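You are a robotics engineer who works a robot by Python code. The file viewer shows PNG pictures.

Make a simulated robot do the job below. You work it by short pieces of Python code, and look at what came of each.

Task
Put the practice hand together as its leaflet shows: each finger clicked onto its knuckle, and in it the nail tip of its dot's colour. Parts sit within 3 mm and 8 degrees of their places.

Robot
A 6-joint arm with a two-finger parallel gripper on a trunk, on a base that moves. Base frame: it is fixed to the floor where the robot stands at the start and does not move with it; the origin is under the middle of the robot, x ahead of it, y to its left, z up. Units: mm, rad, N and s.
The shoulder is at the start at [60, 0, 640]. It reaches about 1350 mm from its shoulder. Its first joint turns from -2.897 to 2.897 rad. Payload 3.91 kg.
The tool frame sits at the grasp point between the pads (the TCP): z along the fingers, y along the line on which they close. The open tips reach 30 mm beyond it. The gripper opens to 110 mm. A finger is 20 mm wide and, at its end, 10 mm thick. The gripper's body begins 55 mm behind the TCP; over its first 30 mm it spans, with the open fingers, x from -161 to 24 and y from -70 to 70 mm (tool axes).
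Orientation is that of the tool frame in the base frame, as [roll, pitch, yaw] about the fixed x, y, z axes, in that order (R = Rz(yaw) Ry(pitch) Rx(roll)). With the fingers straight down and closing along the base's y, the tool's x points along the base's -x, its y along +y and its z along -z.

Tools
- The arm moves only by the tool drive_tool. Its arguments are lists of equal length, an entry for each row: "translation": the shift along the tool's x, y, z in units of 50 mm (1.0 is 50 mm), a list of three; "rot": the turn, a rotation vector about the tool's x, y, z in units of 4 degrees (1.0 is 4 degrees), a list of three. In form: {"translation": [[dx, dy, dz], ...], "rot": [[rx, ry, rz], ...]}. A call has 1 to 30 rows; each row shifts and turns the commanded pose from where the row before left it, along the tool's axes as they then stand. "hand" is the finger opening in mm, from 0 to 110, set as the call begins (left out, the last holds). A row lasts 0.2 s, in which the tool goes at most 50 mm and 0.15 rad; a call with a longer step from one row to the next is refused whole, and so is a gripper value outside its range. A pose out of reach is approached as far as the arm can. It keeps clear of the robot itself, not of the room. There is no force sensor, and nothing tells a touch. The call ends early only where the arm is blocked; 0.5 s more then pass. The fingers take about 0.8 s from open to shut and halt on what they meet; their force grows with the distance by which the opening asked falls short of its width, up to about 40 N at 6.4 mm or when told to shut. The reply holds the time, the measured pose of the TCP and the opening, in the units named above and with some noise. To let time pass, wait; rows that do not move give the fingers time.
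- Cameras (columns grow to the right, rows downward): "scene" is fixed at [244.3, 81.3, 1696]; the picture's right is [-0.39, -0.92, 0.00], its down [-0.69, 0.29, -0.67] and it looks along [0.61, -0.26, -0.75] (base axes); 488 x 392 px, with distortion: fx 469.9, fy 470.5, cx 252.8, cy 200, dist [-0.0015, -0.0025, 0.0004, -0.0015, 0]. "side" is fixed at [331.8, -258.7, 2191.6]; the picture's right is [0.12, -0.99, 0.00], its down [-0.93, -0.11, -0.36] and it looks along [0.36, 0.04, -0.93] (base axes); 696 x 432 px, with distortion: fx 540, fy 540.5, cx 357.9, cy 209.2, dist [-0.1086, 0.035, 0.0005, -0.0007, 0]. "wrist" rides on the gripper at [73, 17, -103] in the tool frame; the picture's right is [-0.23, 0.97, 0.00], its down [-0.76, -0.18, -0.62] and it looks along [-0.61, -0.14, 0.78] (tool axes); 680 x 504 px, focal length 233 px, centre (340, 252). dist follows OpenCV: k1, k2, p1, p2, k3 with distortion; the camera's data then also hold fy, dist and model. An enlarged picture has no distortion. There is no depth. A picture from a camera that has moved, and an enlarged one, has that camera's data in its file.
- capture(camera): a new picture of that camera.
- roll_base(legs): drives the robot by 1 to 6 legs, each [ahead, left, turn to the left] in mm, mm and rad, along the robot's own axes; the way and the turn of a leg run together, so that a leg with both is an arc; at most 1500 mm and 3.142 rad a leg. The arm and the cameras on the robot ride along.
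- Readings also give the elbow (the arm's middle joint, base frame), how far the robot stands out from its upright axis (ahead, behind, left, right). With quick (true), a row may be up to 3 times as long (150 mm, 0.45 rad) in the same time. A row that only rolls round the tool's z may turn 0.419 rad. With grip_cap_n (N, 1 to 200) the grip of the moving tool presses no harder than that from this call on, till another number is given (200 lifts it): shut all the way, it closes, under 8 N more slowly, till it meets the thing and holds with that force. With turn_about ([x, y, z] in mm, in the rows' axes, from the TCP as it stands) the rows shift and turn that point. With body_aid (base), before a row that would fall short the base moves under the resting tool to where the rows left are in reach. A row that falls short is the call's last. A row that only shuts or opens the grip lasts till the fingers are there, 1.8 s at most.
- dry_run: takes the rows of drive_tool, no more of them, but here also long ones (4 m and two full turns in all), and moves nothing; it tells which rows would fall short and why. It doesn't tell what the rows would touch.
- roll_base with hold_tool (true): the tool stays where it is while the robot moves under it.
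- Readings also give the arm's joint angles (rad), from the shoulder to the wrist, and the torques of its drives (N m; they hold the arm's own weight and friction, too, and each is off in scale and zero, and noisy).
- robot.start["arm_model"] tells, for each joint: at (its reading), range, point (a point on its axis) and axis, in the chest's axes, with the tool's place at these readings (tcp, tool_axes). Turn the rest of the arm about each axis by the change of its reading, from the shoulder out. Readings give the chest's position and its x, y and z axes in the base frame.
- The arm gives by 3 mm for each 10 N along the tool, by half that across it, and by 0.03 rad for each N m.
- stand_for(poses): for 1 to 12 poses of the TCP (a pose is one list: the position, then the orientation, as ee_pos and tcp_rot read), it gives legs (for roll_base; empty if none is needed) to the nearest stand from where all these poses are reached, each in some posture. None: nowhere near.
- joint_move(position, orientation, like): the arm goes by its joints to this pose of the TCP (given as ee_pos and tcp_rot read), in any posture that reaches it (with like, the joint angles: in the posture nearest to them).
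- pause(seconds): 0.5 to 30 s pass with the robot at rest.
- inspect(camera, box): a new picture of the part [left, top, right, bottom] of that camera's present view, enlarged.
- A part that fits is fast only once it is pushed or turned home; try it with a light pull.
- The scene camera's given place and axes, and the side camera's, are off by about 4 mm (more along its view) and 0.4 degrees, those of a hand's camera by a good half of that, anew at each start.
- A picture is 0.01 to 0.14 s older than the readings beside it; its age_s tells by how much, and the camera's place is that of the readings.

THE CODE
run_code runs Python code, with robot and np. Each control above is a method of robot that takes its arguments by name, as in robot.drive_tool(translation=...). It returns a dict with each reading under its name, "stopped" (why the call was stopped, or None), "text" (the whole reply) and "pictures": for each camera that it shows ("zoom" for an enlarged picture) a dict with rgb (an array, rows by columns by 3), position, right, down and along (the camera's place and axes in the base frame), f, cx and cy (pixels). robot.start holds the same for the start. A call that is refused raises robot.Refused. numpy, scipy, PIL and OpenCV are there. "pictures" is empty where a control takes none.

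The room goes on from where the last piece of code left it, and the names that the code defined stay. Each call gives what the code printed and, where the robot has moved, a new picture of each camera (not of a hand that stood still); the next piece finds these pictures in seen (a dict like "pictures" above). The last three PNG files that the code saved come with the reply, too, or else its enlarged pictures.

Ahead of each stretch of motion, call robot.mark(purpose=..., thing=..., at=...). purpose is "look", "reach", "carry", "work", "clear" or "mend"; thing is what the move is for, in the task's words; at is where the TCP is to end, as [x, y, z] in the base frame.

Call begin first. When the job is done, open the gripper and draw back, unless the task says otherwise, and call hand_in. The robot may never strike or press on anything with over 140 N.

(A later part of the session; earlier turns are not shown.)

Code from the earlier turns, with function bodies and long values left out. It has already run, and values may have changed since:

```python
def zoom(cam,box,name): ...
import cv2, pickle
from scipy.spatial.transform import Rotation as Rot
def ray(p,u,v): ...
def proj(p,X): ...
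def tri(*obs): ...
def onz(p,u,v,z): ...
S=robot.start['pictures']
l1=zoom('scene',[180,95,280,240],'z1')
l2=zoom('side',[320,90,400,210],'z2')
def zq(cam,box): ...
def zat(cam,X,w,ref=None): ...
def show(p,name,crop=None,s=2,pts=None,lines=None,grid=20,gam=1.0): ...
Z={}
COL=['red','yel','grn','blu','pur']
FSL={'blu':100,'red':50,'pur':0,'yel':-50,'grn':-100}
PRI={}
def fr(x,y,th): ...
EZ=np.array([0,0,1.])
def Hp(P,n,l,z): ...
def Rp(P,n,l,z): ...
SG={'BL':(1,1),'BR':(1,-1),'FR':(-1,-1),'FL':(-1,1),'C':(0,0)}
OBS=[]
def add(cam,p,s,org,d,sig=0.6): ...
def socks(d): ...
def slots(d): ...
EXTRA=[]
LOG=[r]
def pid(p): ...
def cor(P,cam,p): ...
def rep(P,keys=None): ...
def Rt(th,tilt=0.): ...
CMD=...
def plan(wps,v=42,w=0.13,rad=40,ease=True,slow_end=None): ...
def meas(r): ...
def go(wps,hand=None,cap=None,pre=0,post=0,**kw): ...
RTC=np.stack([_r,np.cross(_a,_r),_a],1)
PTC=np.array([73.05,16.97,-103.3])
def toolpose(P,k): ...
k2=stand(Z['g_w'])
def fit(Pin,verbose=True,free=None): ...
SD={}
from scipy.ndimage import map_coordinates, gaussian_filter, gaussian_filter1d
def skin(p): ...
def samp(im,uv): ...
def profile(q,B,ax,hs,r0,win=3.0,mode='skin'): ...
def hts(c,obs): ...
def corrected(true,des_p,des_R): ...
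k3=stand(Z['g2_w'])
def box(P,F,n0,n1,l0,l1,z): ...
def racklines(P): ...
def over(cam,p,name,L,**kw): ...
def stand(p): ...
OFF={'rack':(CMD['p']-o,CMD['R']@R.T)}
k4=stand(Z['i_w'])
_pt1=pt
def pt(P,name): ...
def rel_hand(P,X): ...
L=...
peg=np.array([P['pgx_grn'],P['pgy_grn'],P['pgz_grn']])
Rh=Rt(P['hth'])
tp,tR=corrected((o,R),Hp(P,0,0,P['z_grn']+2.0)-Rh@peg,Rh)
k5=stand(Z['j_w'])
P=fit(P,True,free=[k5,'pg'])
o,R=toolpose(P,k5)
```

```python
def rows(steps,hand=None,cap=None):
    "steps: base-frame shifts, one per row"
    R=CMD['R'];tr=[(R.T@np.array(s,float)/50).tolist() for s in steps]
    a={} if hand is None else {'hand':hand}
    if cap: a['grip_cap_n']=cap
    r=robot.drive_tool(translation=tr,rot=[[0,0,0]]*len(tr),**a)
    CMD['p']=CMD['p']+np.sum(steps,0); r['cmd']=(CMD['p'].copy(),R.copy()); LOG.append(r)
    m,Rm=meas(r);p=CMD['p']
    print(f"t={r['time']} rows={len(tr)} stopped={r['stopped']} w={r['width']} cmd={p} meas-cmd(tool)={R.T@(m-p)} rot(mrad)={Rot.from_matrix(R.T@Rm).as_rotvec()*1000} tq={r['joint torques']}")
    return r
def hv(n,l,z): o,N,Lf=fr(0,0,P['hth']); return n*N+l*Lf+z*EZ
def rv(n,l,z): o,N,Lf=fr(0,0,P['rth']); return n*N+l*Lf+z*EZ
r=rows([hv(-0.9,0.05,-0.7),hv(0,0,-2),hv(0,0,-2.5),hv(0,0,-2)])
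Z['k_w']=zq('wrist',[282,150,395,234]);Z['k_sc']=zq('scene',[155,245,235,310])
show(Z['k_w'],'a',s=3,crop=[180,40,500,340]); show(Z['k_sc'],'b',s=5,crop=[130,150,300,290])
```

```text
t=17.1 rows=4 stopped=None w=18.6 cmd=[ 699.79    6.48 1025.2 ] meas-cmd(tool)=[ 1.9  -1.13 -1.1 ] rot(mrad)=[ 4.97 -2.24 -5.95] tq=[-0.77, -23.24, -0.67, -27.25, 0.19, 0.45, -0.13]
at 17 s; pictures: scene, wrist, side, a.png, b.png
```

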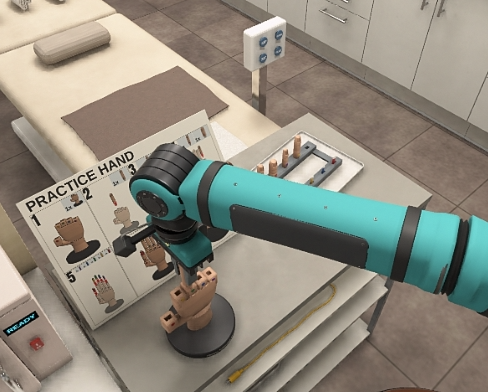

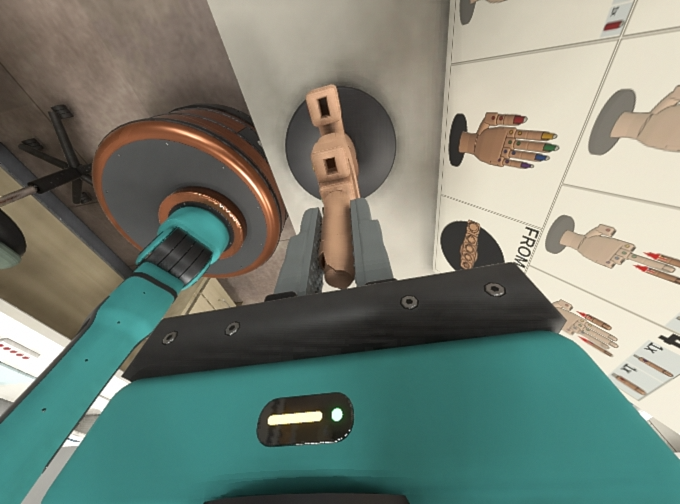

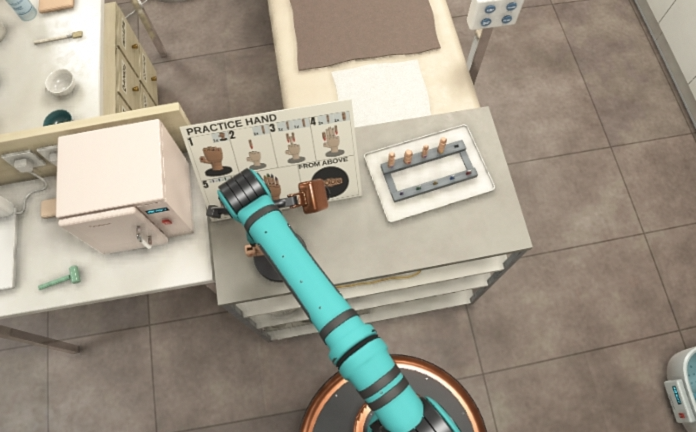

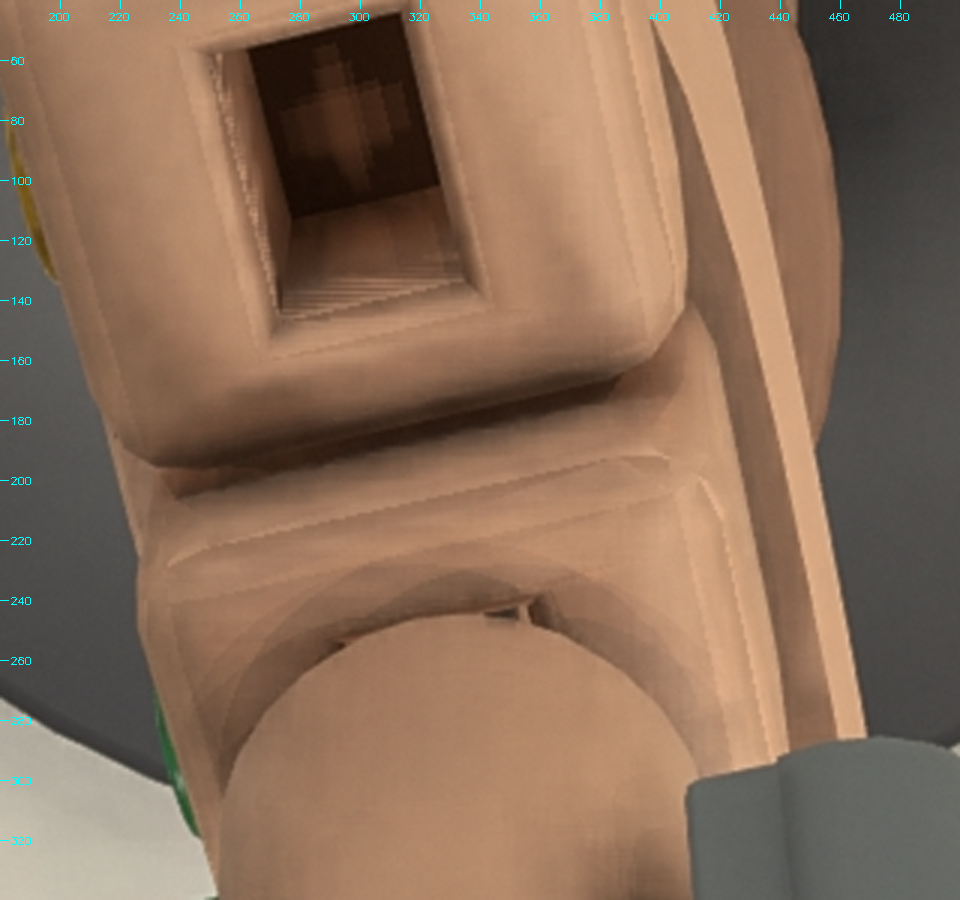

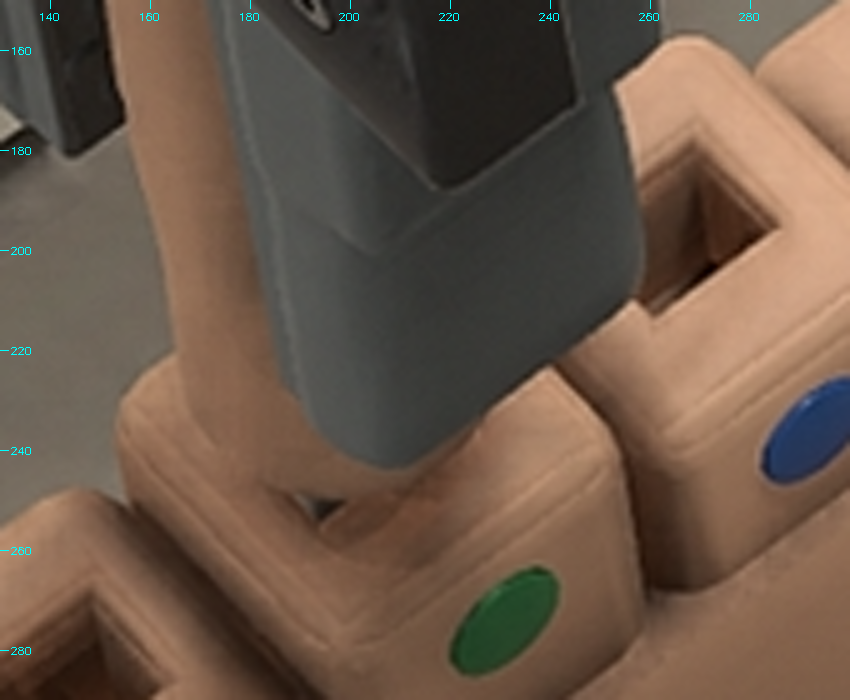

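```python
robot.mark(purpose='work',thing='middle finger (green dot): click onto its knuckle',at=list(Hp(P,0,0,P['z_grn']+52)))
r=rows([hv(0,0,-3),hv(0,0,-3),hv(0,0,-2.5),hv(0,0,-2),hv(0,0,-1)])
Z['l_w']=zq('wrist',[282,150,395,234]);Z['l_sc']=zq('scene',[155,245,235,310])
def track(a,b,cx,cy,h=14,s=45):
    A=cv2.cvtColor(a['rgb'],cv2.COLOR_RGB2GRAY).astype(np.float32);B=cv2.cvtColor(b['rgb'],cv2.COLOR_RGB2GRAY).astype(np.float32)
    cx,cy=int(cx),int(cy);T=A[cy-h:cy+h,cx-h:cx+h];x0=max(cx-h-s,0);y0=max(cy-h-s,0)
    M=cv2.matchTemplate(B[y0:cy+h+s,x0:cx+h+s],T,cv2.TM_CCOEFF_NORMED);j,i=np.unravel_index(M.argmax(),M.shape)
    f=lambda a,b,c:0.5*(a-c)/(a-2*b+c)
    dx=f(*M[j,i-1:i+2]) if 0<i<M.shape[1]-1 else 0;dy=f(*M[j-1:j+2,i]) if 0<j<M.shape[0]-1 else 0
    return np.array([x0+i+dx-(cx-h),y0+j+dy-(cy-h)]),M.max()
q=cor(P,'scene',Z['l_sc']);X=Hp(P,-10,0,P['z_grn']+25);print('px per mm down',proj(q,X-EZ)-proj(q,X))
for a,b in [('j_sc','k_sc')]: print(track(Z[a],Z[b],205,218))
print(track(Z['k_sc'],Z['l_sc'],209,237),'hand',track(Z['k_sc'],Z['l_sc'],293,236))
show(Z['l_w'],'a',s=3,crop=[180,40,500,340]); show(Z['l_sc'],'b',s=5,crop=[130,150,300,290])
```

```text
t=18.2 rows=5 stopped=None w=18.6 cmd=[ 699.79    6.48 1013.7 ] meas-cmd(tool)=[ 2.55 -1.73 -8.1 ] rot(mrad)=[-3.22 -3.21 -7.96] tq=[-0.19, -14.65, -0.1, -16.46, 0.39, 0.17, -0.21]
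px per mm down [0.32 1.87]
(array([ 3.75, -2.69]), np.float32(0.8824421))
(array([5.57, 5.86]), np.float32(0.78001785)) hand (array([-0.  ,  0.01]), np.float32(0.9985779))
at 18 s; pictures: scene, wrist, side, a.png, b.png
```

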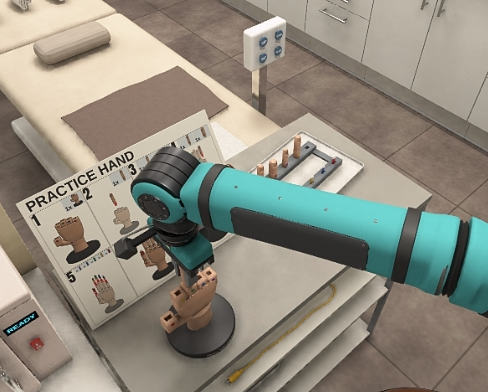

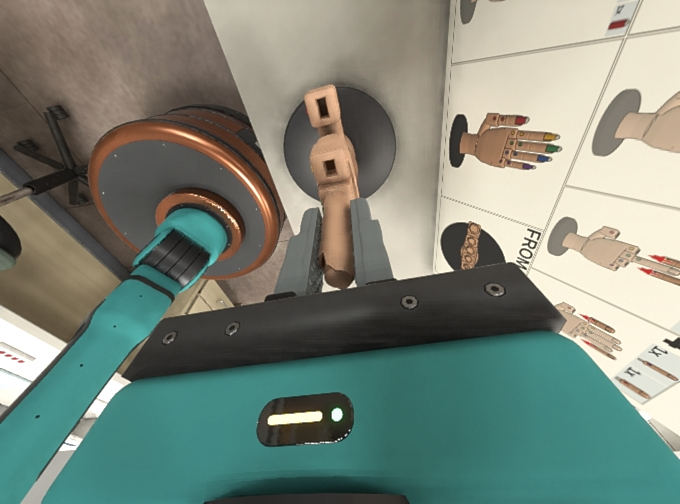

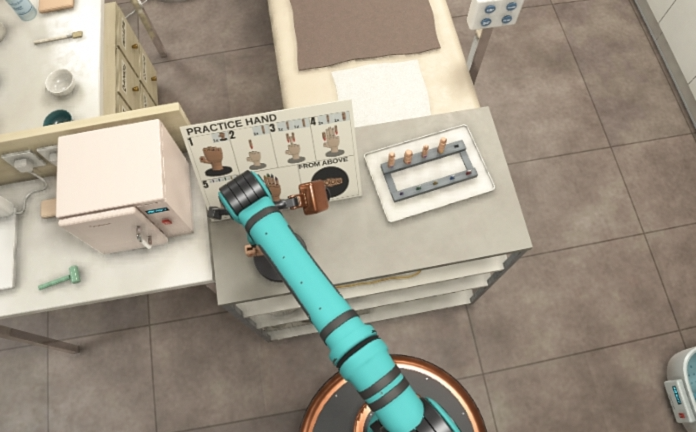

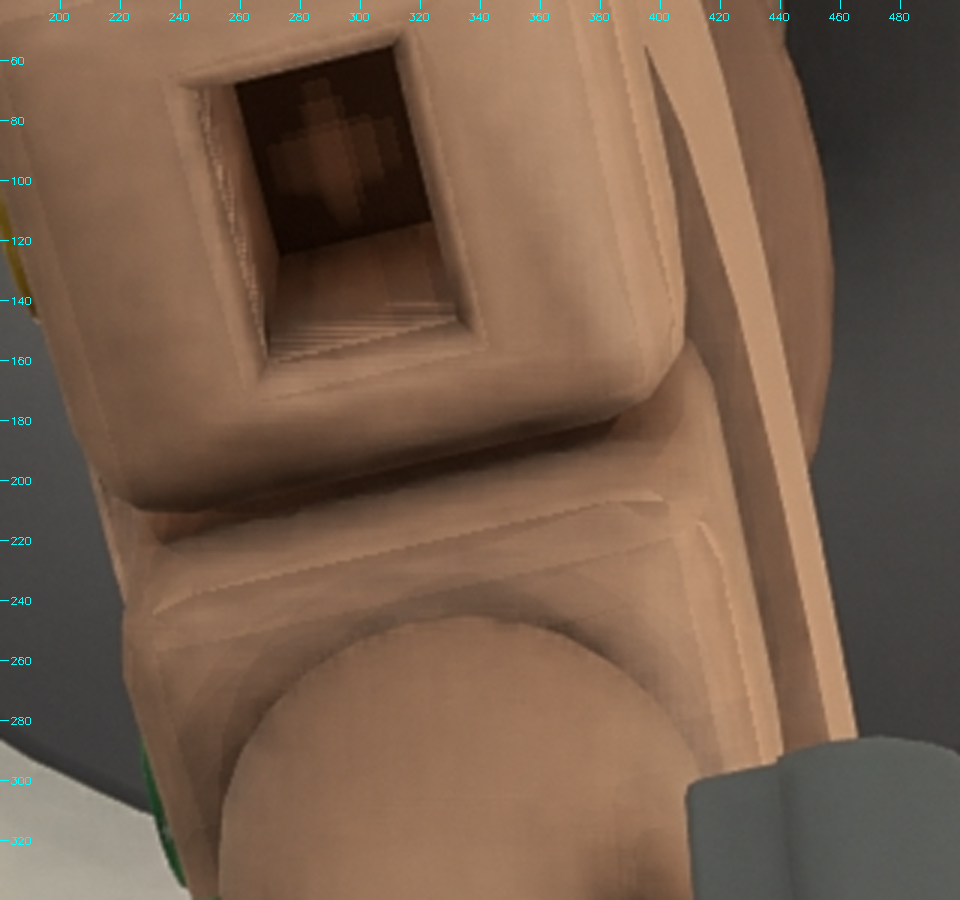

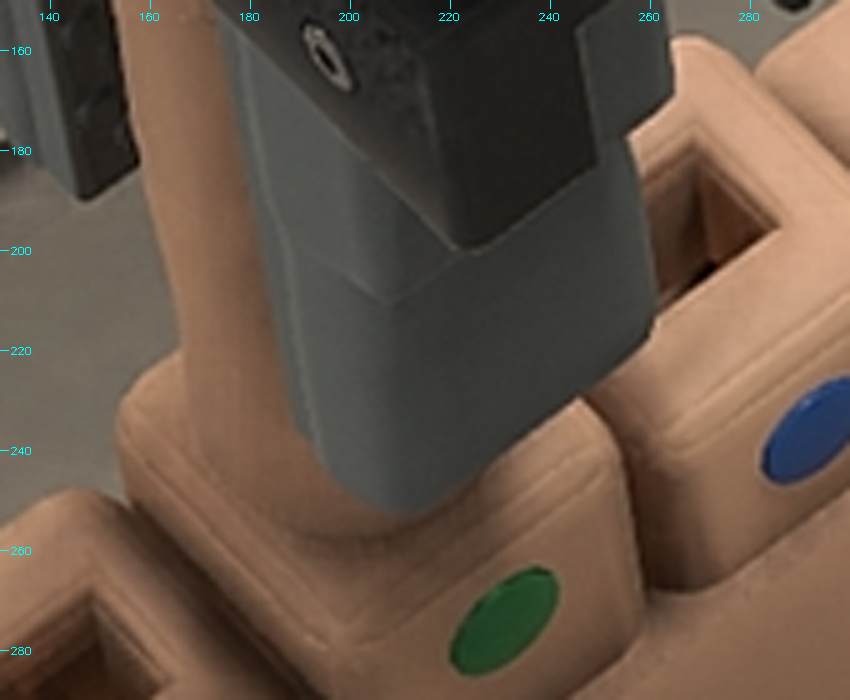

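```python
r=rows([hv(0,0,3),hv(0,0,3),hv(0,0,2.2)])
Z['m_w']=zq('wrist',[282,150,395,234]);Z['m_sc']=zq('scene',[155,245,235,310])
print('yellow socket in wrist view, pressed->pulled',track(Z['l_w'],Z['m_w'],300,110,h=55,s=25),' (k->l)',track(Z['k_w'],Z['l_w'],300,100,h=55,s=25),'(j->k)',track(Z['j_w'],Z['k_w'],295,80,h=55,s=35))
print('hand',track(Z['k_sc'],Z['m_sc'],293,236))
show(Z['m_w'],'a',s=3,crop=[180,40,500,340]); show(Z['m_sc'],'b',s=5,crop=[130,150,300,290])
```

```text
t=19.0 rows=3 stopped=None w=18.6 cmd=[ 699.79    6.48 1021.9 ] meas-cmd(tool)=[ 2.63 -1.73  0.1 ] rot(mrad)=[-3.22 -3.21 -7.96] tq=[-1.58, -24.49, -0.08, -31.1, 0.35, -0.25, -0.14]
yellow socket in wrist view, pressed->pulled (array([-0.04,  0.04]), np.float32(0.99908966))  (k->l) (array([-3.65, 11.92]), np.float32(0.9842007)) (j->k) (array([ 8.79, 19.68]), np.float32(0.9841511))
hand (array([-0.04, -0.03]), np.float32(0.9983104))
at 19 s; pictures: scene, wrist, side, a.png, b.png
```

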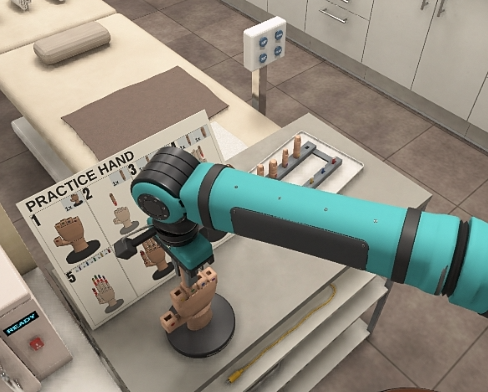

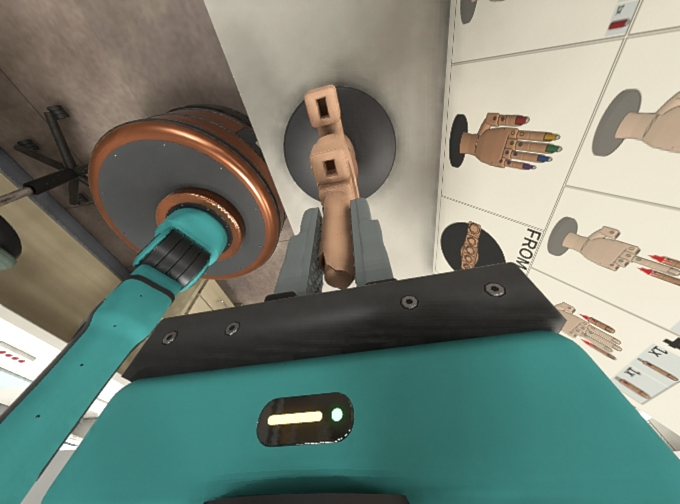

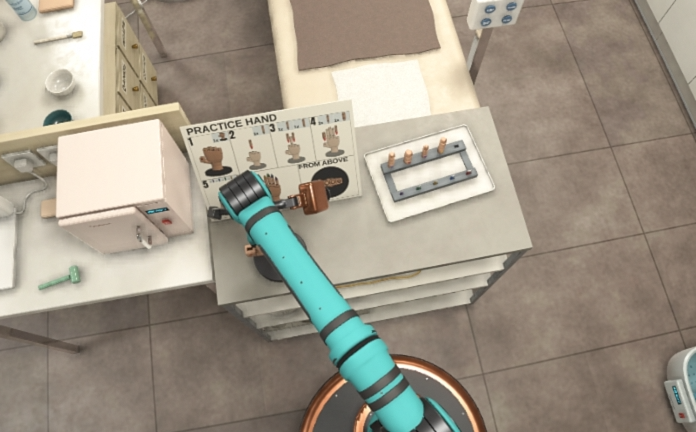

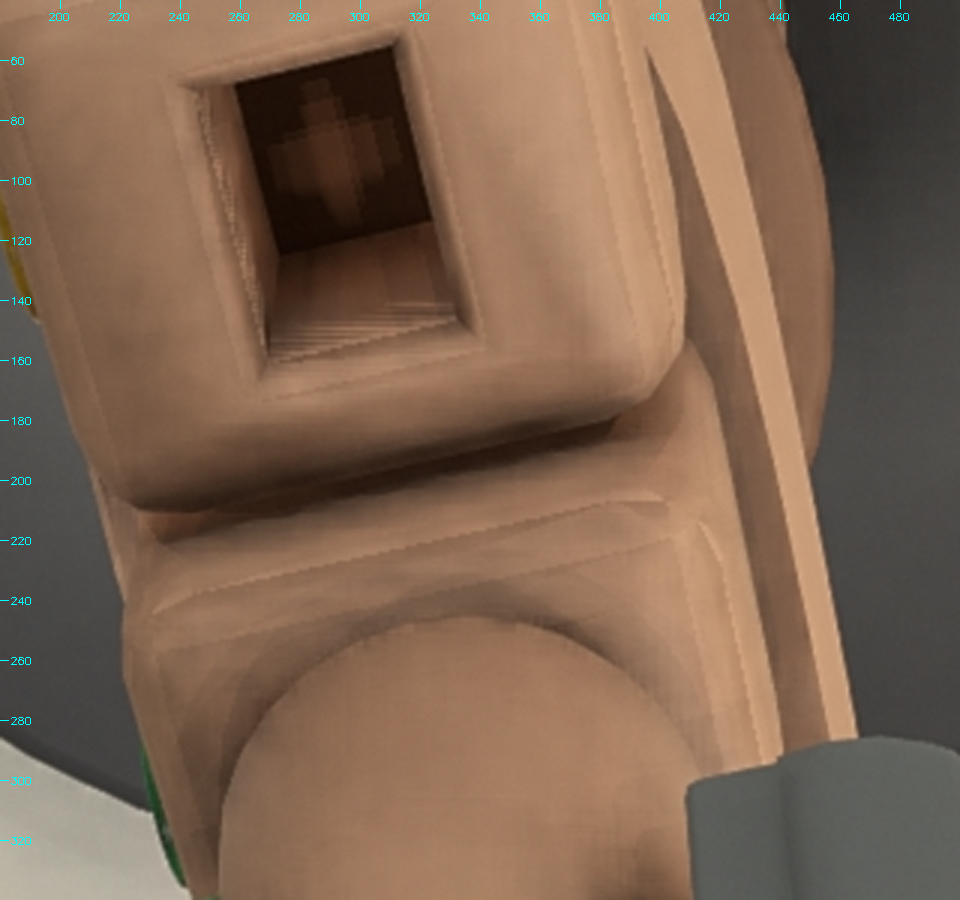

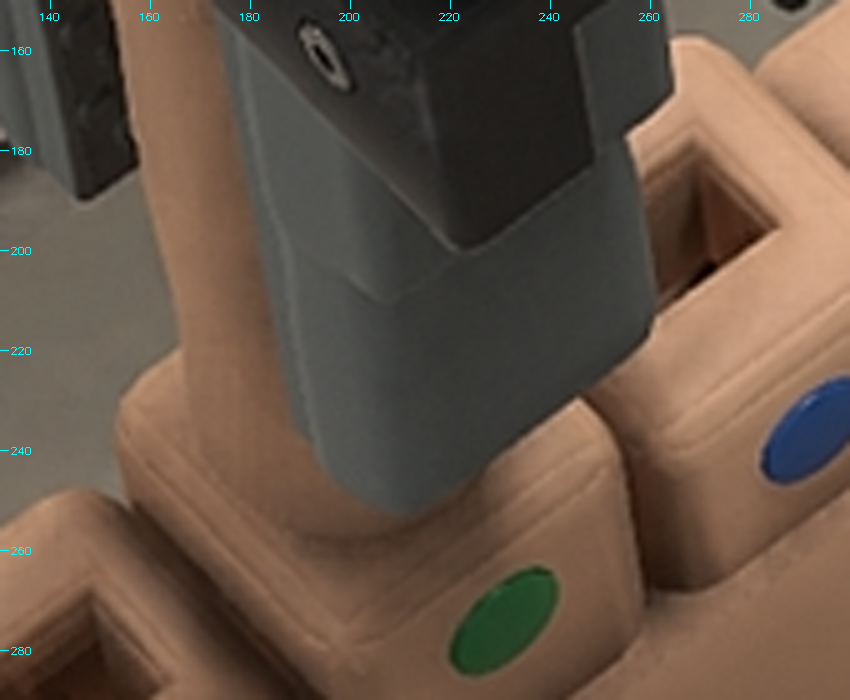

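```python
def rel_rack(P,X):
    o,N,Lf=fr(P['rx'],P['ry'],P['rth']); return np.array([(X-o)@N,(X-o)@Lf,X[2]-P['rz']])
sc=lambda p:cor(P,'scene',p); si=lambda p:cor(P,'side',p); wr=lambda p:cor(P,'wrist',p)
LT,e=tri((sc(l1),175,39),(si(l2),318,35));print(LT,e,rel_rack(P,LT))
LB,e=tri((sc(l1),296,352),(si(l2),355,383));print(LB,e,rel_rack(P,LB))
LT2,e=tri((sc(S['scene']),16,206),(si(S['side']),180,128));print(LT2,e,rel_rack(P,LT2))
for h in range(100,260,20):
    t=(P['rz']+h-LB[2])/(LT[2]-LB[2]);print(h,rel_rack(P,LB+t*(LT-LB)))
# camera housing in the tool frame, from the scene view at the first hover
o,R=toolpose(P,k2)
q=sc(Z['g_sc']);print('camera centre px',proj(q,o+R@PTC)*2.5)
for c,r0 in [('blu',8.8),('yel',9.2),('pur',7.8),('red',11.2)]:
    nm='r_sc1' if c in('blu','red') else 'r_sc2'
    for n,cam in[(nm,'scene'),('r_si','side')]+([('r_w1','wrist')] if c!='yel' else [('g_w2','wrist')]):
        o_,s=profile(cor(P,cam,Z[n]),Rp(P,0,FSL[c],P['rz']),EZ,np.arange(3,42,3),r0,win=1.5,mode='rgb');print(c,n,np.median(o_[:,1:],0),np.percentile(o_[:,2],80).round(2))
hts('blu notchL',[('wrist','r_w1',2,1236,707),('scene','r_sc1',2.5,307,225),('side','r_si',2,203,304)])
hts('red notchL',[('wrist','r_w1',2,836,768),('scene','r_sc1',2.5,498,158),('side','r_si',2,408,284)])
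hts('pur notchL',[('wrist','r_w1',2,552,914),('scene','r_sc2',2.5,216,440),('side','r_si',2,633,207)])
hts('yel notchL',[('wrist','g_w2',2,980,420),('scene','r_sc2',2.5,394,248),('side','r_si',2,843,117)])
```

```text
[1041.73 -153.15 1062.9 ] [0.85 0.85] [ 94.55 181.21 242.14]
[ 898.79 -197.73  803.3 ] [0.04 0.04] [-53.69 202.29 -17.46]
[ 917.09  249.29 1056.87] [0.22 0.22] [154.68 598.2  236.1 ]
100 [ 13.39 192.75 100.  ]
120 [ 24.81 191.13 120.  ]
140 [ 36.23 189.5  140.  ]
160 [ 47.65 187.88 160.  ]
180 [ 59.07 186.26 180.  ]
200 [ 70.49 184.63 200.  ]
220 [ 81.91 183.01 220.  ]
240 [ 93.33 181.38 240.  ]
camera centre px [387.12 296.37]
blu r_sc1 [-0.12  8.61] 8.81
blu r_si [-0.15  8.65] 8.84
blu r_w1 [0.06 8.51] 8.67
yel r_sc2 [-0.12  9.16] 9.23
yel r_si [0.02 8.99] 9.13
yel g_w2 [0.03 9.87] 9.88
pur r_sc2 [-0.1   7.68] 7.77
pur r_si [0.   7.61] 7.73
pur r_w1 [0.   7.54] 7.66
red r_sc1 [-0.08 10.99] 11.16
red r_si [-0.14 10.86] 11.02
red r_w1 [ 0.02 10.96] 11.07
blu notchL n,l,h 0.6407360124021149 104.70805334730771 74.25929032194074 [0.68 0.4  0.37]
red notchL n,l,h -0.1551888157661117 56.312934578448576 54.66014099301378 [1.37 0.74 0.91]
pur notchL n,l,h -0.008364759103055239 3.4910212769378606 59.72933069200269 [0.8  0.51 0.53]
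yel notchL n,l,h 0.7415549907257537 -45.0275609170002 71.66525082327803 [0.19 0.16 0.32]
at 19 s; pictures: none, as the robot has not moved
```

```python
FH={'blu':74,'red':55,'pur':60,'yel':72,'grn':80};FRAD={'blu':8.8,'red':11.1,'pur':7.75,'yel':9.25,'grn':9.75}
import itertools
def boxpts(c,h,R=np.eye(3)): return np.array([np.array(c)+R@(np.array(s)*h) for s in itertools.product([-1,0,1],repeat=3)])
GP=np.vstack([boxpts([0,0,-70],[24,70,15]),boxpts([0,0,0],[10,38,30]),boxpts(PTC-13*RTC[:,2],[13,13,13],RTC),boxpts([-125,0,-95],[36,50,40])])
eu=(LT-LB);Lu=np.linalg.norm(eu);eu/=Lu;ev=LT2-LT;ev-=eu*(ev@eu);Lv=np.linalg.norm(ev);ev/=Lv
def leafclear(wps,extra=None,**kw):
    tr,ro,_,_=plan(wps,**kw);p,R=CMD['p'].copy(),CMD['R'].copy();best=1e9
    G=GP if extra is None else np.vstack([GP,extra])
    for t,w in zip(tr,ro):
        p=p+R@np.array(t)*50;R=R@Rot.from_rotvec(np.array(w)*np.radians(4)).as_matrix()
        X=p+G@R.T-LB;u=np.clip(X@eu,0,Lu);v=np.clip(X@ev,0,Lv)
        best=min(best,np.linalg.norm(X-u[:,None]*eu-v[:,None]*ev,axis=1).min())
    return round(best,1),len(tr)
o,R=toolpose(P,k3);OFF['rack']=(LOG[2]['cmd'][0]-o,None);print(OFF['rack'][0])
RR_CMD=LOG[2]['cmd'][1].copy();RH_CMD=CMD['R'].copy();OFF['hand']=np.array([2.6,-0.7,-2.1])
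robot.mark(purpose='clear',thing='middle finger (green dot)',at=list(CMD['p']+[0,0,70]))
r=go([],hand=36,post=1)
c=CMD['p'].copy();tg=Rp(P,0,100,P['rz']+74+45)+OFF['rack'][0]
wp=[(c+[0,0,95],None),(Rp(P,-40,160,P['rz']+200),RR_CMD),(tg+[0,0,25],RR_CMD),(tg,RR_CMD)]
kw=dict(rad=[28,60,15],v=45)
print(leafclear(wp,**kw))
assert leafclear(wp,**kw)[0]>20
robot.mark(purpose='reach',thing='ring finger (blue dot)',at=list(Rp(P,0,100,P['rz']+55)))
r=go(wp,**kw)
def ymeas(c,p,hs):
    k=stand(p);q=cor(P,'wrist',p);B=Rp(P,0,FSL[c],P['rz']);o,R=toolpose(P,k)
    pr,s=profile(q,B,EZ,hs,FRAD[c],win=3.5,mode='rgb')
    good=np.abs(pr[:,2]-np.median(pr[:,2]))<0.35
    off=np.median(pr[good,1]);Bt=R.T@(B+off*s-o)
    print('n good',good.sum(),'r',np.median(pr[:,2]).round(2),'off',off.round(2),'sd',pr[good,1].std().round(2),'finger base in tool',Bt)
    return Bt
Z['b_w']=zq('wrist',[275,150,401,244]);Bt=ymeas('blu',Z['b_w'],np.arange(3,55,3))
show(Z['b_w'],'a',s=1)
```

```text
[ 2.14 -1.83 -1.14]
t=19.8 rows=1 stopped=None w=35.6 cmd=[ 699.79    6.48 1021.9 ] meas-cmd(tool)=[ 1.21 -4.01 -2.31] rot(mrad)=[ 3.97 -0.25 -0.95] tq=[0.78, -24.06, 0.26, -27.08, -0.08, 0.07, -0.22]
(np.float64(39.9), 16)
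t=23.5 rows=16 stopped=None w=35.6 cmd=[ 993.31 -268.91  938.62] meas-cmd(tool)=[ 0.15 -1.93 -1.39] rot(mrad)=[ 3.86  3.4  -4.46] tq=[0.71, -41.05, 0.61, -27.82, -0.07, -0.01, -0.26]
n good 12 r 8.72 off -0.19 sd 0.14 finger base in tool [  2.09   1.17 119.73]
at 24 s; pictures: scene, wrist, side, a.png
```

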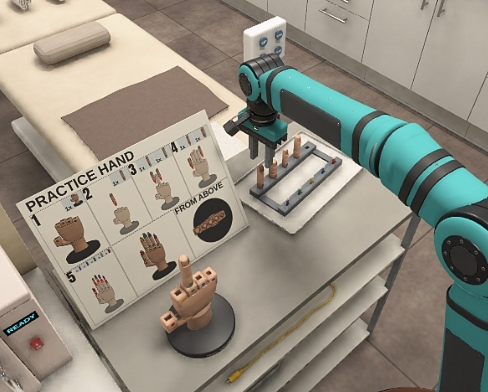

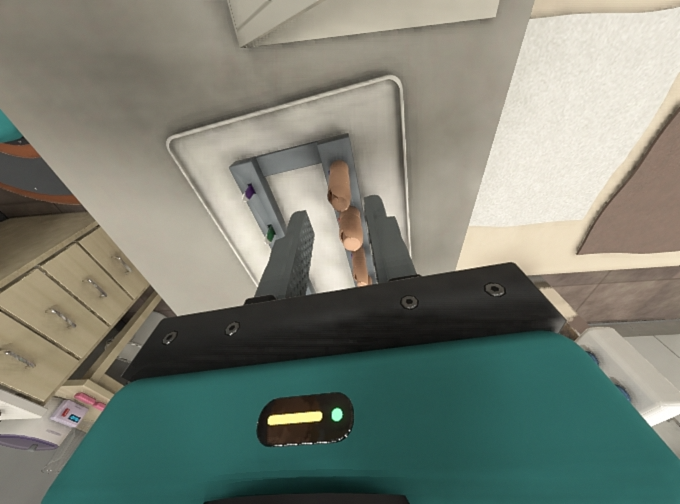

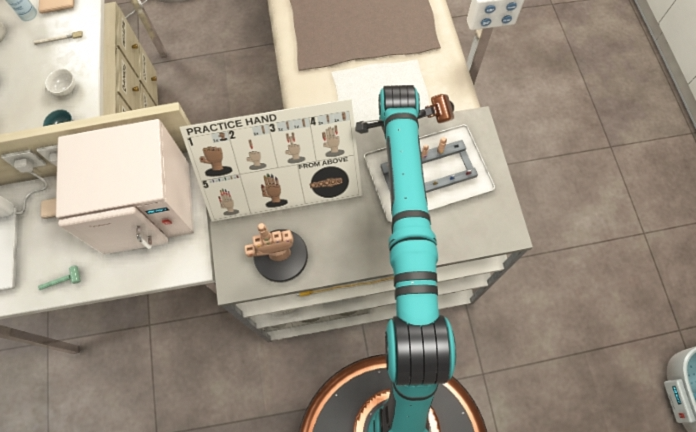

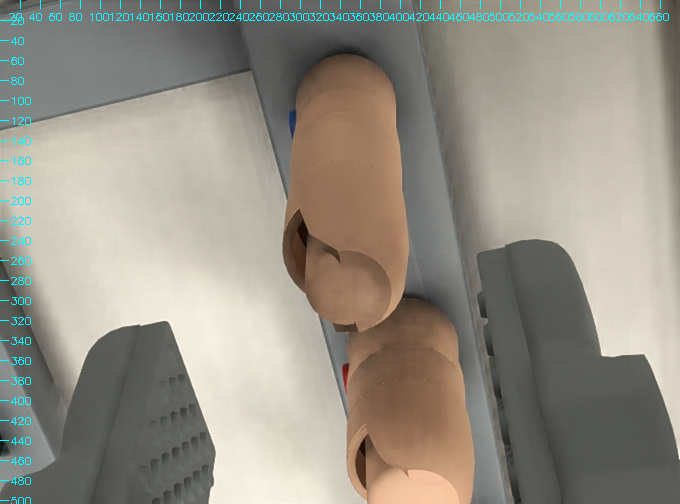

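```python
def camtool(p):
    "the wrist picture's camera in the tool frame"
    e=np.array([P[f'wrist{i}'] for i in range(6)]);B=RTC@Rot.from_rotvec(e[3:]).as_matrix()
    q=dict(p);q['position']=PTC+RTC@e[:3];q['right'],q['down'],q['along']=B.T;return q
def base_x(p,Bt,rad,ax=np.array([0,0,-1.])):
    "x of the finger's base from its left rim"
    q=camtool(p);im=q['rgb'].astype(float);res=[]
    ex=np.array([1.,0,0]);ex-=ax*(ex@ax);ex/=np.linalg.norm(ex);ey=np.cross(-ax,ex)
    for a in np.radians([-15,0,13,26,40]):
        d=np.cos(a)*ex+np.sin(a)*ey;rr=np.arange(rad-3.5,rad+3.5,0.02);uv=proj(q,Bt+rr[:,None]*d)
        g=-gaussian_filter1d(samp(im[...,0]-im[...,2],uv),6,order=1);res.append((rr[g.argmax()]-rad)/np.cos(a))
    return Bt[0]+np.median(res),np.std(res)
print('ref green',base_x(Z['g2_w'],np.array([0,-0.19,52.1]),9.75),base_x(Z['i_w'],np.array([0,-0.19,52.1]),9.75))
print('blue',base_x(Z['b_w'],Bt,8.8))
xb=base_x(Z['b_w'],Bt,8.8)[0]-base_x(Z['g2_w'],np.array([0,-0.19,52.1]),9.75)[0]
dy=Bt[1]+0.23*(xb-Bt[0])-0.25
print(xb,dy)
tp=CMD['p']+rv(dy,xb,-(Bt[2]-55))
wp=[(np.r_[tp[:2],CMD['p'][2]-14],None),(tp,None)];print(leafclear(wp,rad=8,v=22))
r=go(wp,rad=8,v=22)
Z['b2_w']=zq('wrist',[270,180,410,295]);Bt=ymeas('blu',Z['b2_w'],np.arange(3,60,3));print(base_x(Z['b2_w'],Bt,8.8))
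Z['b2_sc']=zq('scene',[215,120,305,195]);show(Z['b2_sc'],'a',s=1.2,grid=0)
```

```text
ref green (np.float64(-1.2216258928839492), np.float64(0.04342731001287356)) (np.float64(-1.3458590345331565), np.float64(0.3560860443592133))
blue (np.float64(0.039196158363311806), np.float64(0.20917733450364895))
1.260822051247261 0.7250581116970933
(np.float64(10.1), 5)
t=25.0 rows=5 stopped=None w=35.6 cmd=[ 993.43 -267.46  873.89] meas-cmd(tool)=[ 2.79 -2.24 -0.62] rot(mrad)=[ 2.67  3.41 -4.46] tq=[-0.32, -42.35, 0.01, -27.48, -0.04, 0.02, -0.12]
n good 15 r 8.76 off -0.32 sd 0.09 finger base in tool [-0.96  0.24 54.08]
(np.float64(-1.5821467557581617), np.float64(0.0795056550737604))
at 25 s; pictures: scene, wrist, side, a.png
```

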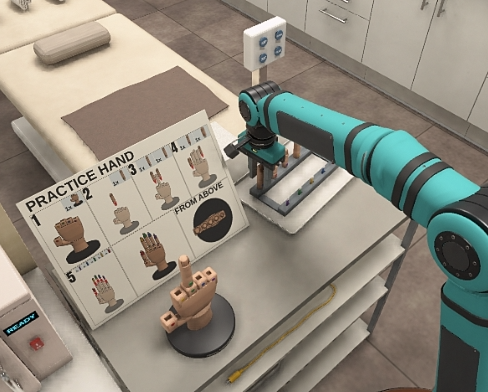

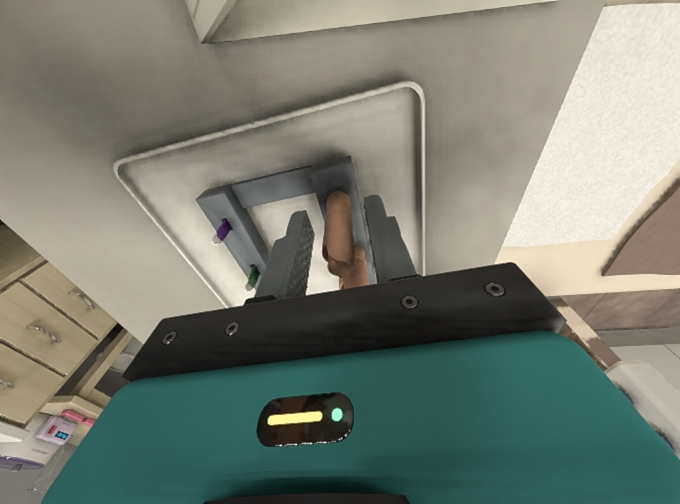

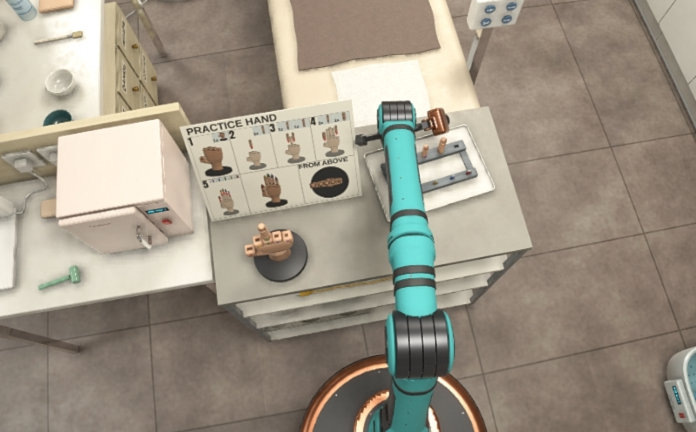

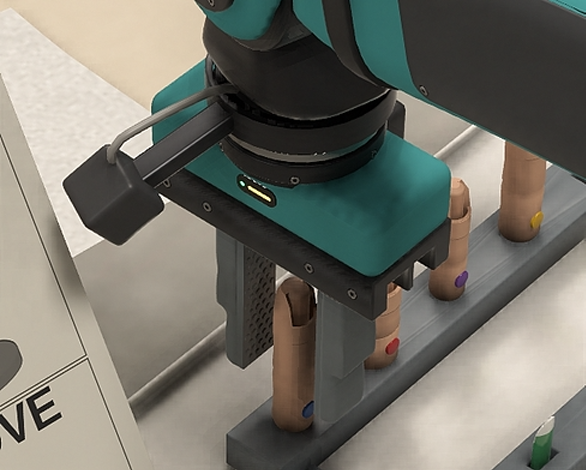

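```python
r=go([],hand=0,post=1)
Z['b3_w']=zq('wrist',[282,165,395,249])
assert 15<r['width']<19
robot.mark(purpose='carry',thing='ring finger (blue dot)',at=list(Hp(P,0,P['a_blu'],P['z_blu']+55)))
c=CMD['p'].copy();tg=Hp(P,0,P['a_blu']-1,P['z_blu']+54.5+11+10)+OFF['hand']
wp=[(c+[0,0,35],None),(c+rv(-12,0,125),None),(tg+hv(0,-110,30),RH_CMD),(tg+hv(0,-8,14),RH_CMD),(tg,RH_CMD)]
kw=dict(rad=[10,60,50,10],v=45)
cl=leafclear(wp,extra=boxpts([0,0,45],[10,10,22]),**kw);print(cl);assert cl[0]>9
r=go(wp,**kw)
Z['b4_w']=zq('wrist',[282,165,395,249]);Z['b4_w2']=zq('wrist',[255,50,395,154]);Z['b4_sc']=zq('scene',[160,240,240,305]);k6=stand(Z['b4_w'])
show(Z['b4_w'],'a',s=1.2,grid=0);show(Z['b4_w2'],'b',s=1.5,grid=0);show(Z['b4_sc'],'c',s=4,crop=[130,120,340,310])
```

```text
t=25.6 rows=1 stopped=None w=16.5 cmd=[ 993.43 -267.46  873.89] meas-cmd(tool)=[ 2.31 -1.92 -0.42] rot(mrad)=[ 3.86  3.4  -4.46] tq=[-0.02, -40.53, -0.3, -26.89, -0.01, -0.01, -0.18]
(np.float64(15.7), 15)
t=29.0 rows=15 stopped=None w=16.5 cmd=[ 707.45  -16.45 1039.1 ] meas-cmd(tool)=[-0.53 -1.07 -2.21] rot(mrad)=[ 1.79  2.76 -2.94] tq=[-0.26, -23.08, 0.01, -28.22, 0.04, 0.02, -0.28]
at 29 s; pictures: scene, wrist, side, a.png, b.png, c.png
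```

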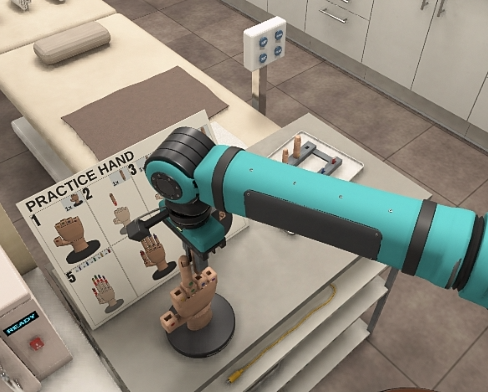

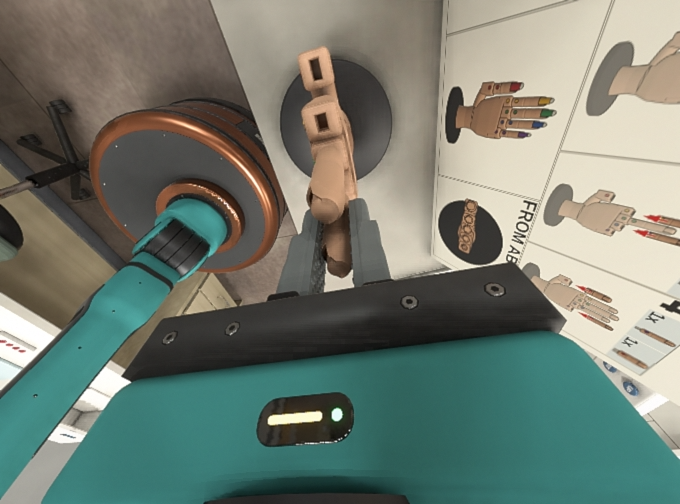

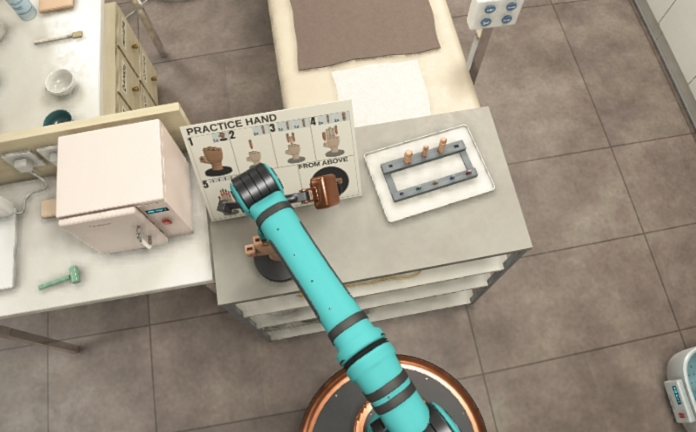

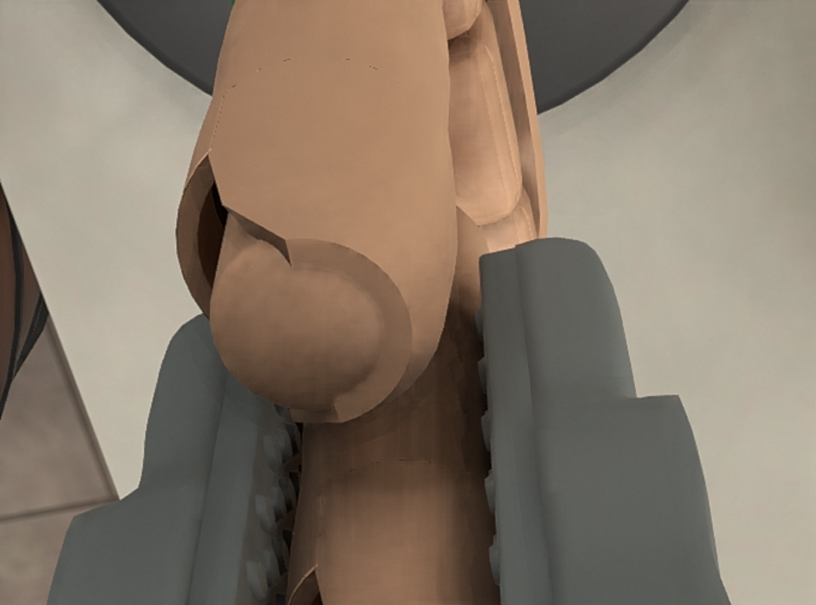

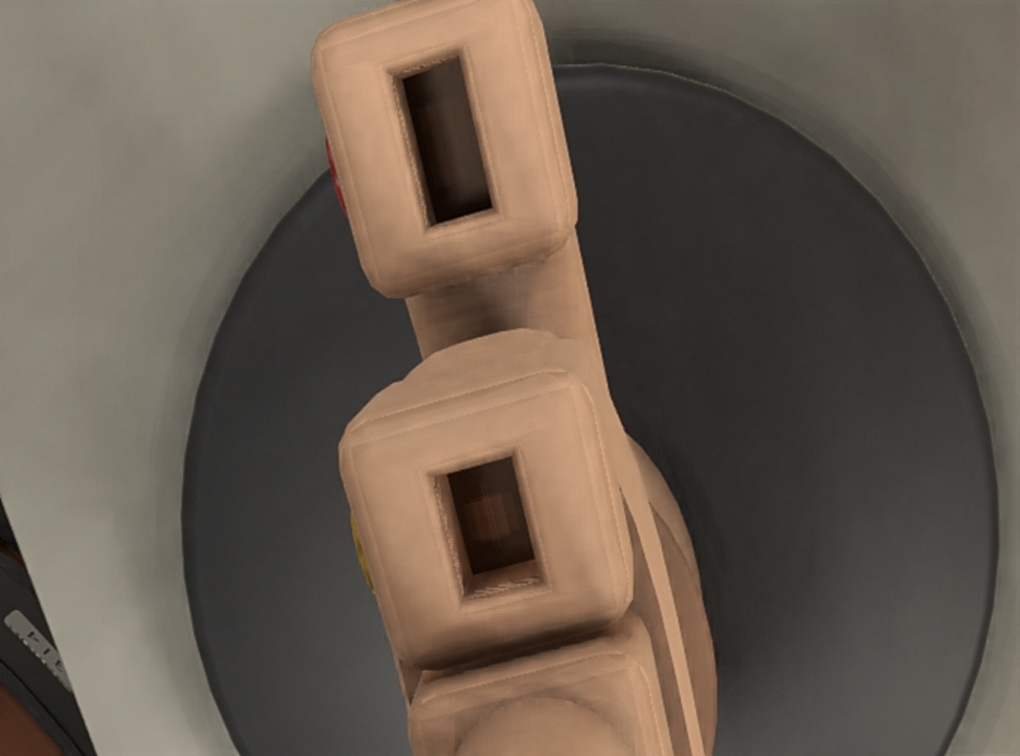

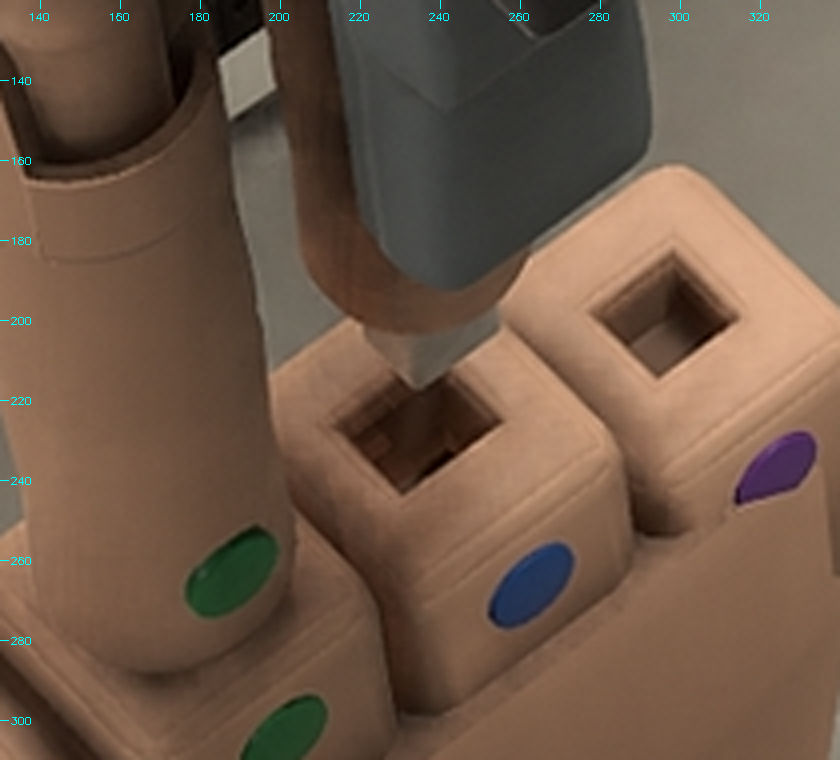

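```python
def held(c,p,z,hs=np.arange(2,30,2),ax=np.array([0,0,-1.])):
    "held finger's base in the tool frame, from its outline"
    q=camtool(p);Bt=np.array([0,0,z]) if np.isscalar(z) else np.array(z,float)
    for it in range(2):
        x=base_x(p,Bt,FRAD[c],ax)[0]+1.22; Bt=np.array([x,Bt[1],Bt[2]])
        pr,s=profile(q,Bt,ax,hs,FRAD[c],win=1.5,mode='rgb');good=np.abs(pr[:,2]-(FRAD[c]-0.15))<0.35
        Bt=Bt+np.median(pr[good,1])*s
    return Bt,int(good.sum())
print('green',held('grn',Z['i_w'],52.1),'blue open',held('blu',Z['b2_w'],54.5),'blue shut',held('blu',Z['b3_w'],54.5))
def newpeg(c,Bt,sx=0.4,sy=0.2,sz=0.7):
    P.update({'pga_'+c:0.,'pgw_'+c:P['w_'+c]-P['sd']+P['pgd'],'pgx_'+c:Bt[0],'pgy_'+c:Bt[1],'pgz_'+c:Bt[2]+11})
    PRI.update({'pga_'+c:(0,0.01),'pgx_'+c:(Bt[0],sx),'pgy_'+c:(Bt[1],sy),'pgz_'+c:(Bt[2]+11,sz)})
Bt,_=held('blu',Z['b3_w'],54.5);newpeg('blu',Bt)
add('wrist',Z['b4_w2'],1.5,(0,0),socks({'red':[(462,47),(499,214),(425,235),(390,73)],'yel':[(519,450),(549,583),(461,604),(431,475)]}),sig=1.3)
add('scene',Z['b4_sc'],4,(130,120),{f'peg.{k6}.blu.BL':(363,337),f'peg.{k6}.blu.FL':(418,391),f'peg.{k6}.blu.FR':(501,329)},sig=0.5)
add('scene',Z['b4_sc'],4,(130,120),socks({'blu':[(329,425),None,(505,422),(401,496)],'pur':[(589,313),(673,247),(742,315),(658,381)]}),sig=0.5)
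def state(k,c):
    o,R=toolpose(P,k);e=rel_hand(P,pt(P,f'peg.{k}.{c}.C'))-[0,P.get('a_'+c,0),P['z_'+c]]
    print('peg rel socket n,l,z',e,'peg in tool',[round(P[f'pg{a}_{c}'],2) for a in 'xyz'],'yaw',round(P['pga_'+c],3),'tool rot vs hand',Rot.from_matrix(Rt(P['hth']).T@R).as_rotvec()*1000,'cmd-true',CMD['p']-o,'stand sd',[round(SD[f'{k}_{i}'],2) for i in range(3)])
    return e
P=fit(P);e=state(k6,'blu');rep(P,['h','z_','a_','wrist','scene'])
```

```text
green (array([-0.04, -0.84, 52.1 ]), 9) blue open (array([-0.54,  0.35, 54.5 ]), 11) blue shut (array([-0.35, -1.2 , 54.5 ]), 2)
rms 0.8815924060186441
  big scene sock.red.BR [-1.89 -0.89]
  big wrist slot.yel.BR [1.14 2.24]
peg rel socket n,l,z [-1.12 -1.55 12.12] peg in tool [np.float64(-0.01), np.float64(-1.09), np.float64(65.17)] yaw -0.002 tool rot vs hand [-1.97  1.4  -0.9 ] cmd-true [ 1.82 -0.26 -3.5 ] stand sd [np.float64(0.59), np.float64(0.58), np.float64(0.69)]
hx=697.65, hy=7.17, hth=0.3354, a_red=52.61, z_red=909.92, a_yel=23.11, z_yel=964.28, z_grn=969.22, a_blu=-23.05, z_blu=965.30, a_pur=-46.04, z_pur=956.33, scene0=-1.01, scene1=1.07, scene2=-1.59, scene3=-0.0017, scene4=0.0066, scene5=-0.0022, wrist0=1.50, wrist1=-0.98, wrist2=-0.51, wrist3=0.0028, wrist4=-0.0006, wrist5=0.0018
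at 29 s; pictures: none, as the robot has not moved
```

```python
newpeg('blu',[-0.4,-0.25,54.5],sy=0.15)
P=fit(P,False,free=[k6,'pgx_blu','pgy_blu','pgz_blu','pga_blu']);e=state(k6,'blu')
d=hv(-e[0],-e[1],0)
r=rows([d*0.7+hv(0,0,-(e[2]-1.8)*0.4),d*0.3+hv(0,0,-(e[2]-1.8)*0.4),hv(0,0,-(e[2]-1.8)*0.2)])
Z['b5_w2']=zq('wrist',[255,50,395,154]);Z['b5_sc']=zq('scene',[160,240,240,305]);k7=stand(Z['b5_w2'])
show(Z['b5_w2'],'b',s=1.5,grid=0,crop=[180,0,480,480]);show(Z['b5_sc'],'c',s=6,crop=[190,170,290,260])
```

```text
rms 0.8813599319899047
peg rel socket n,l,z [-0.4  -1.96 10.89] peg in tool [np.float64(-0.33), np.float64(-0.25), np.float64(65.65)] yaw -0.003 tool rot vs hand [-2.27  2.42 -0.33] cmd-true [ 1.9  -0.06 -2.75] stand sd [np.float64(0.34), np.float64(0.32), np.float64(0.47)]
t=30.0 rows=3 stopped=None w=16.5 cmd=[ 707.18  -14.46 1030.01] meas-cmd(tool)=[ 0.33 -1.98 -1.69] rot(mrad)=[ 3.79  2.76 -2.94] tq=[0.4, -21.9, -0.09, -28.01, 0.02, 0.16, -0.19]
at 30 s; pictures: scene, wrist, side, b.png, c.png
```

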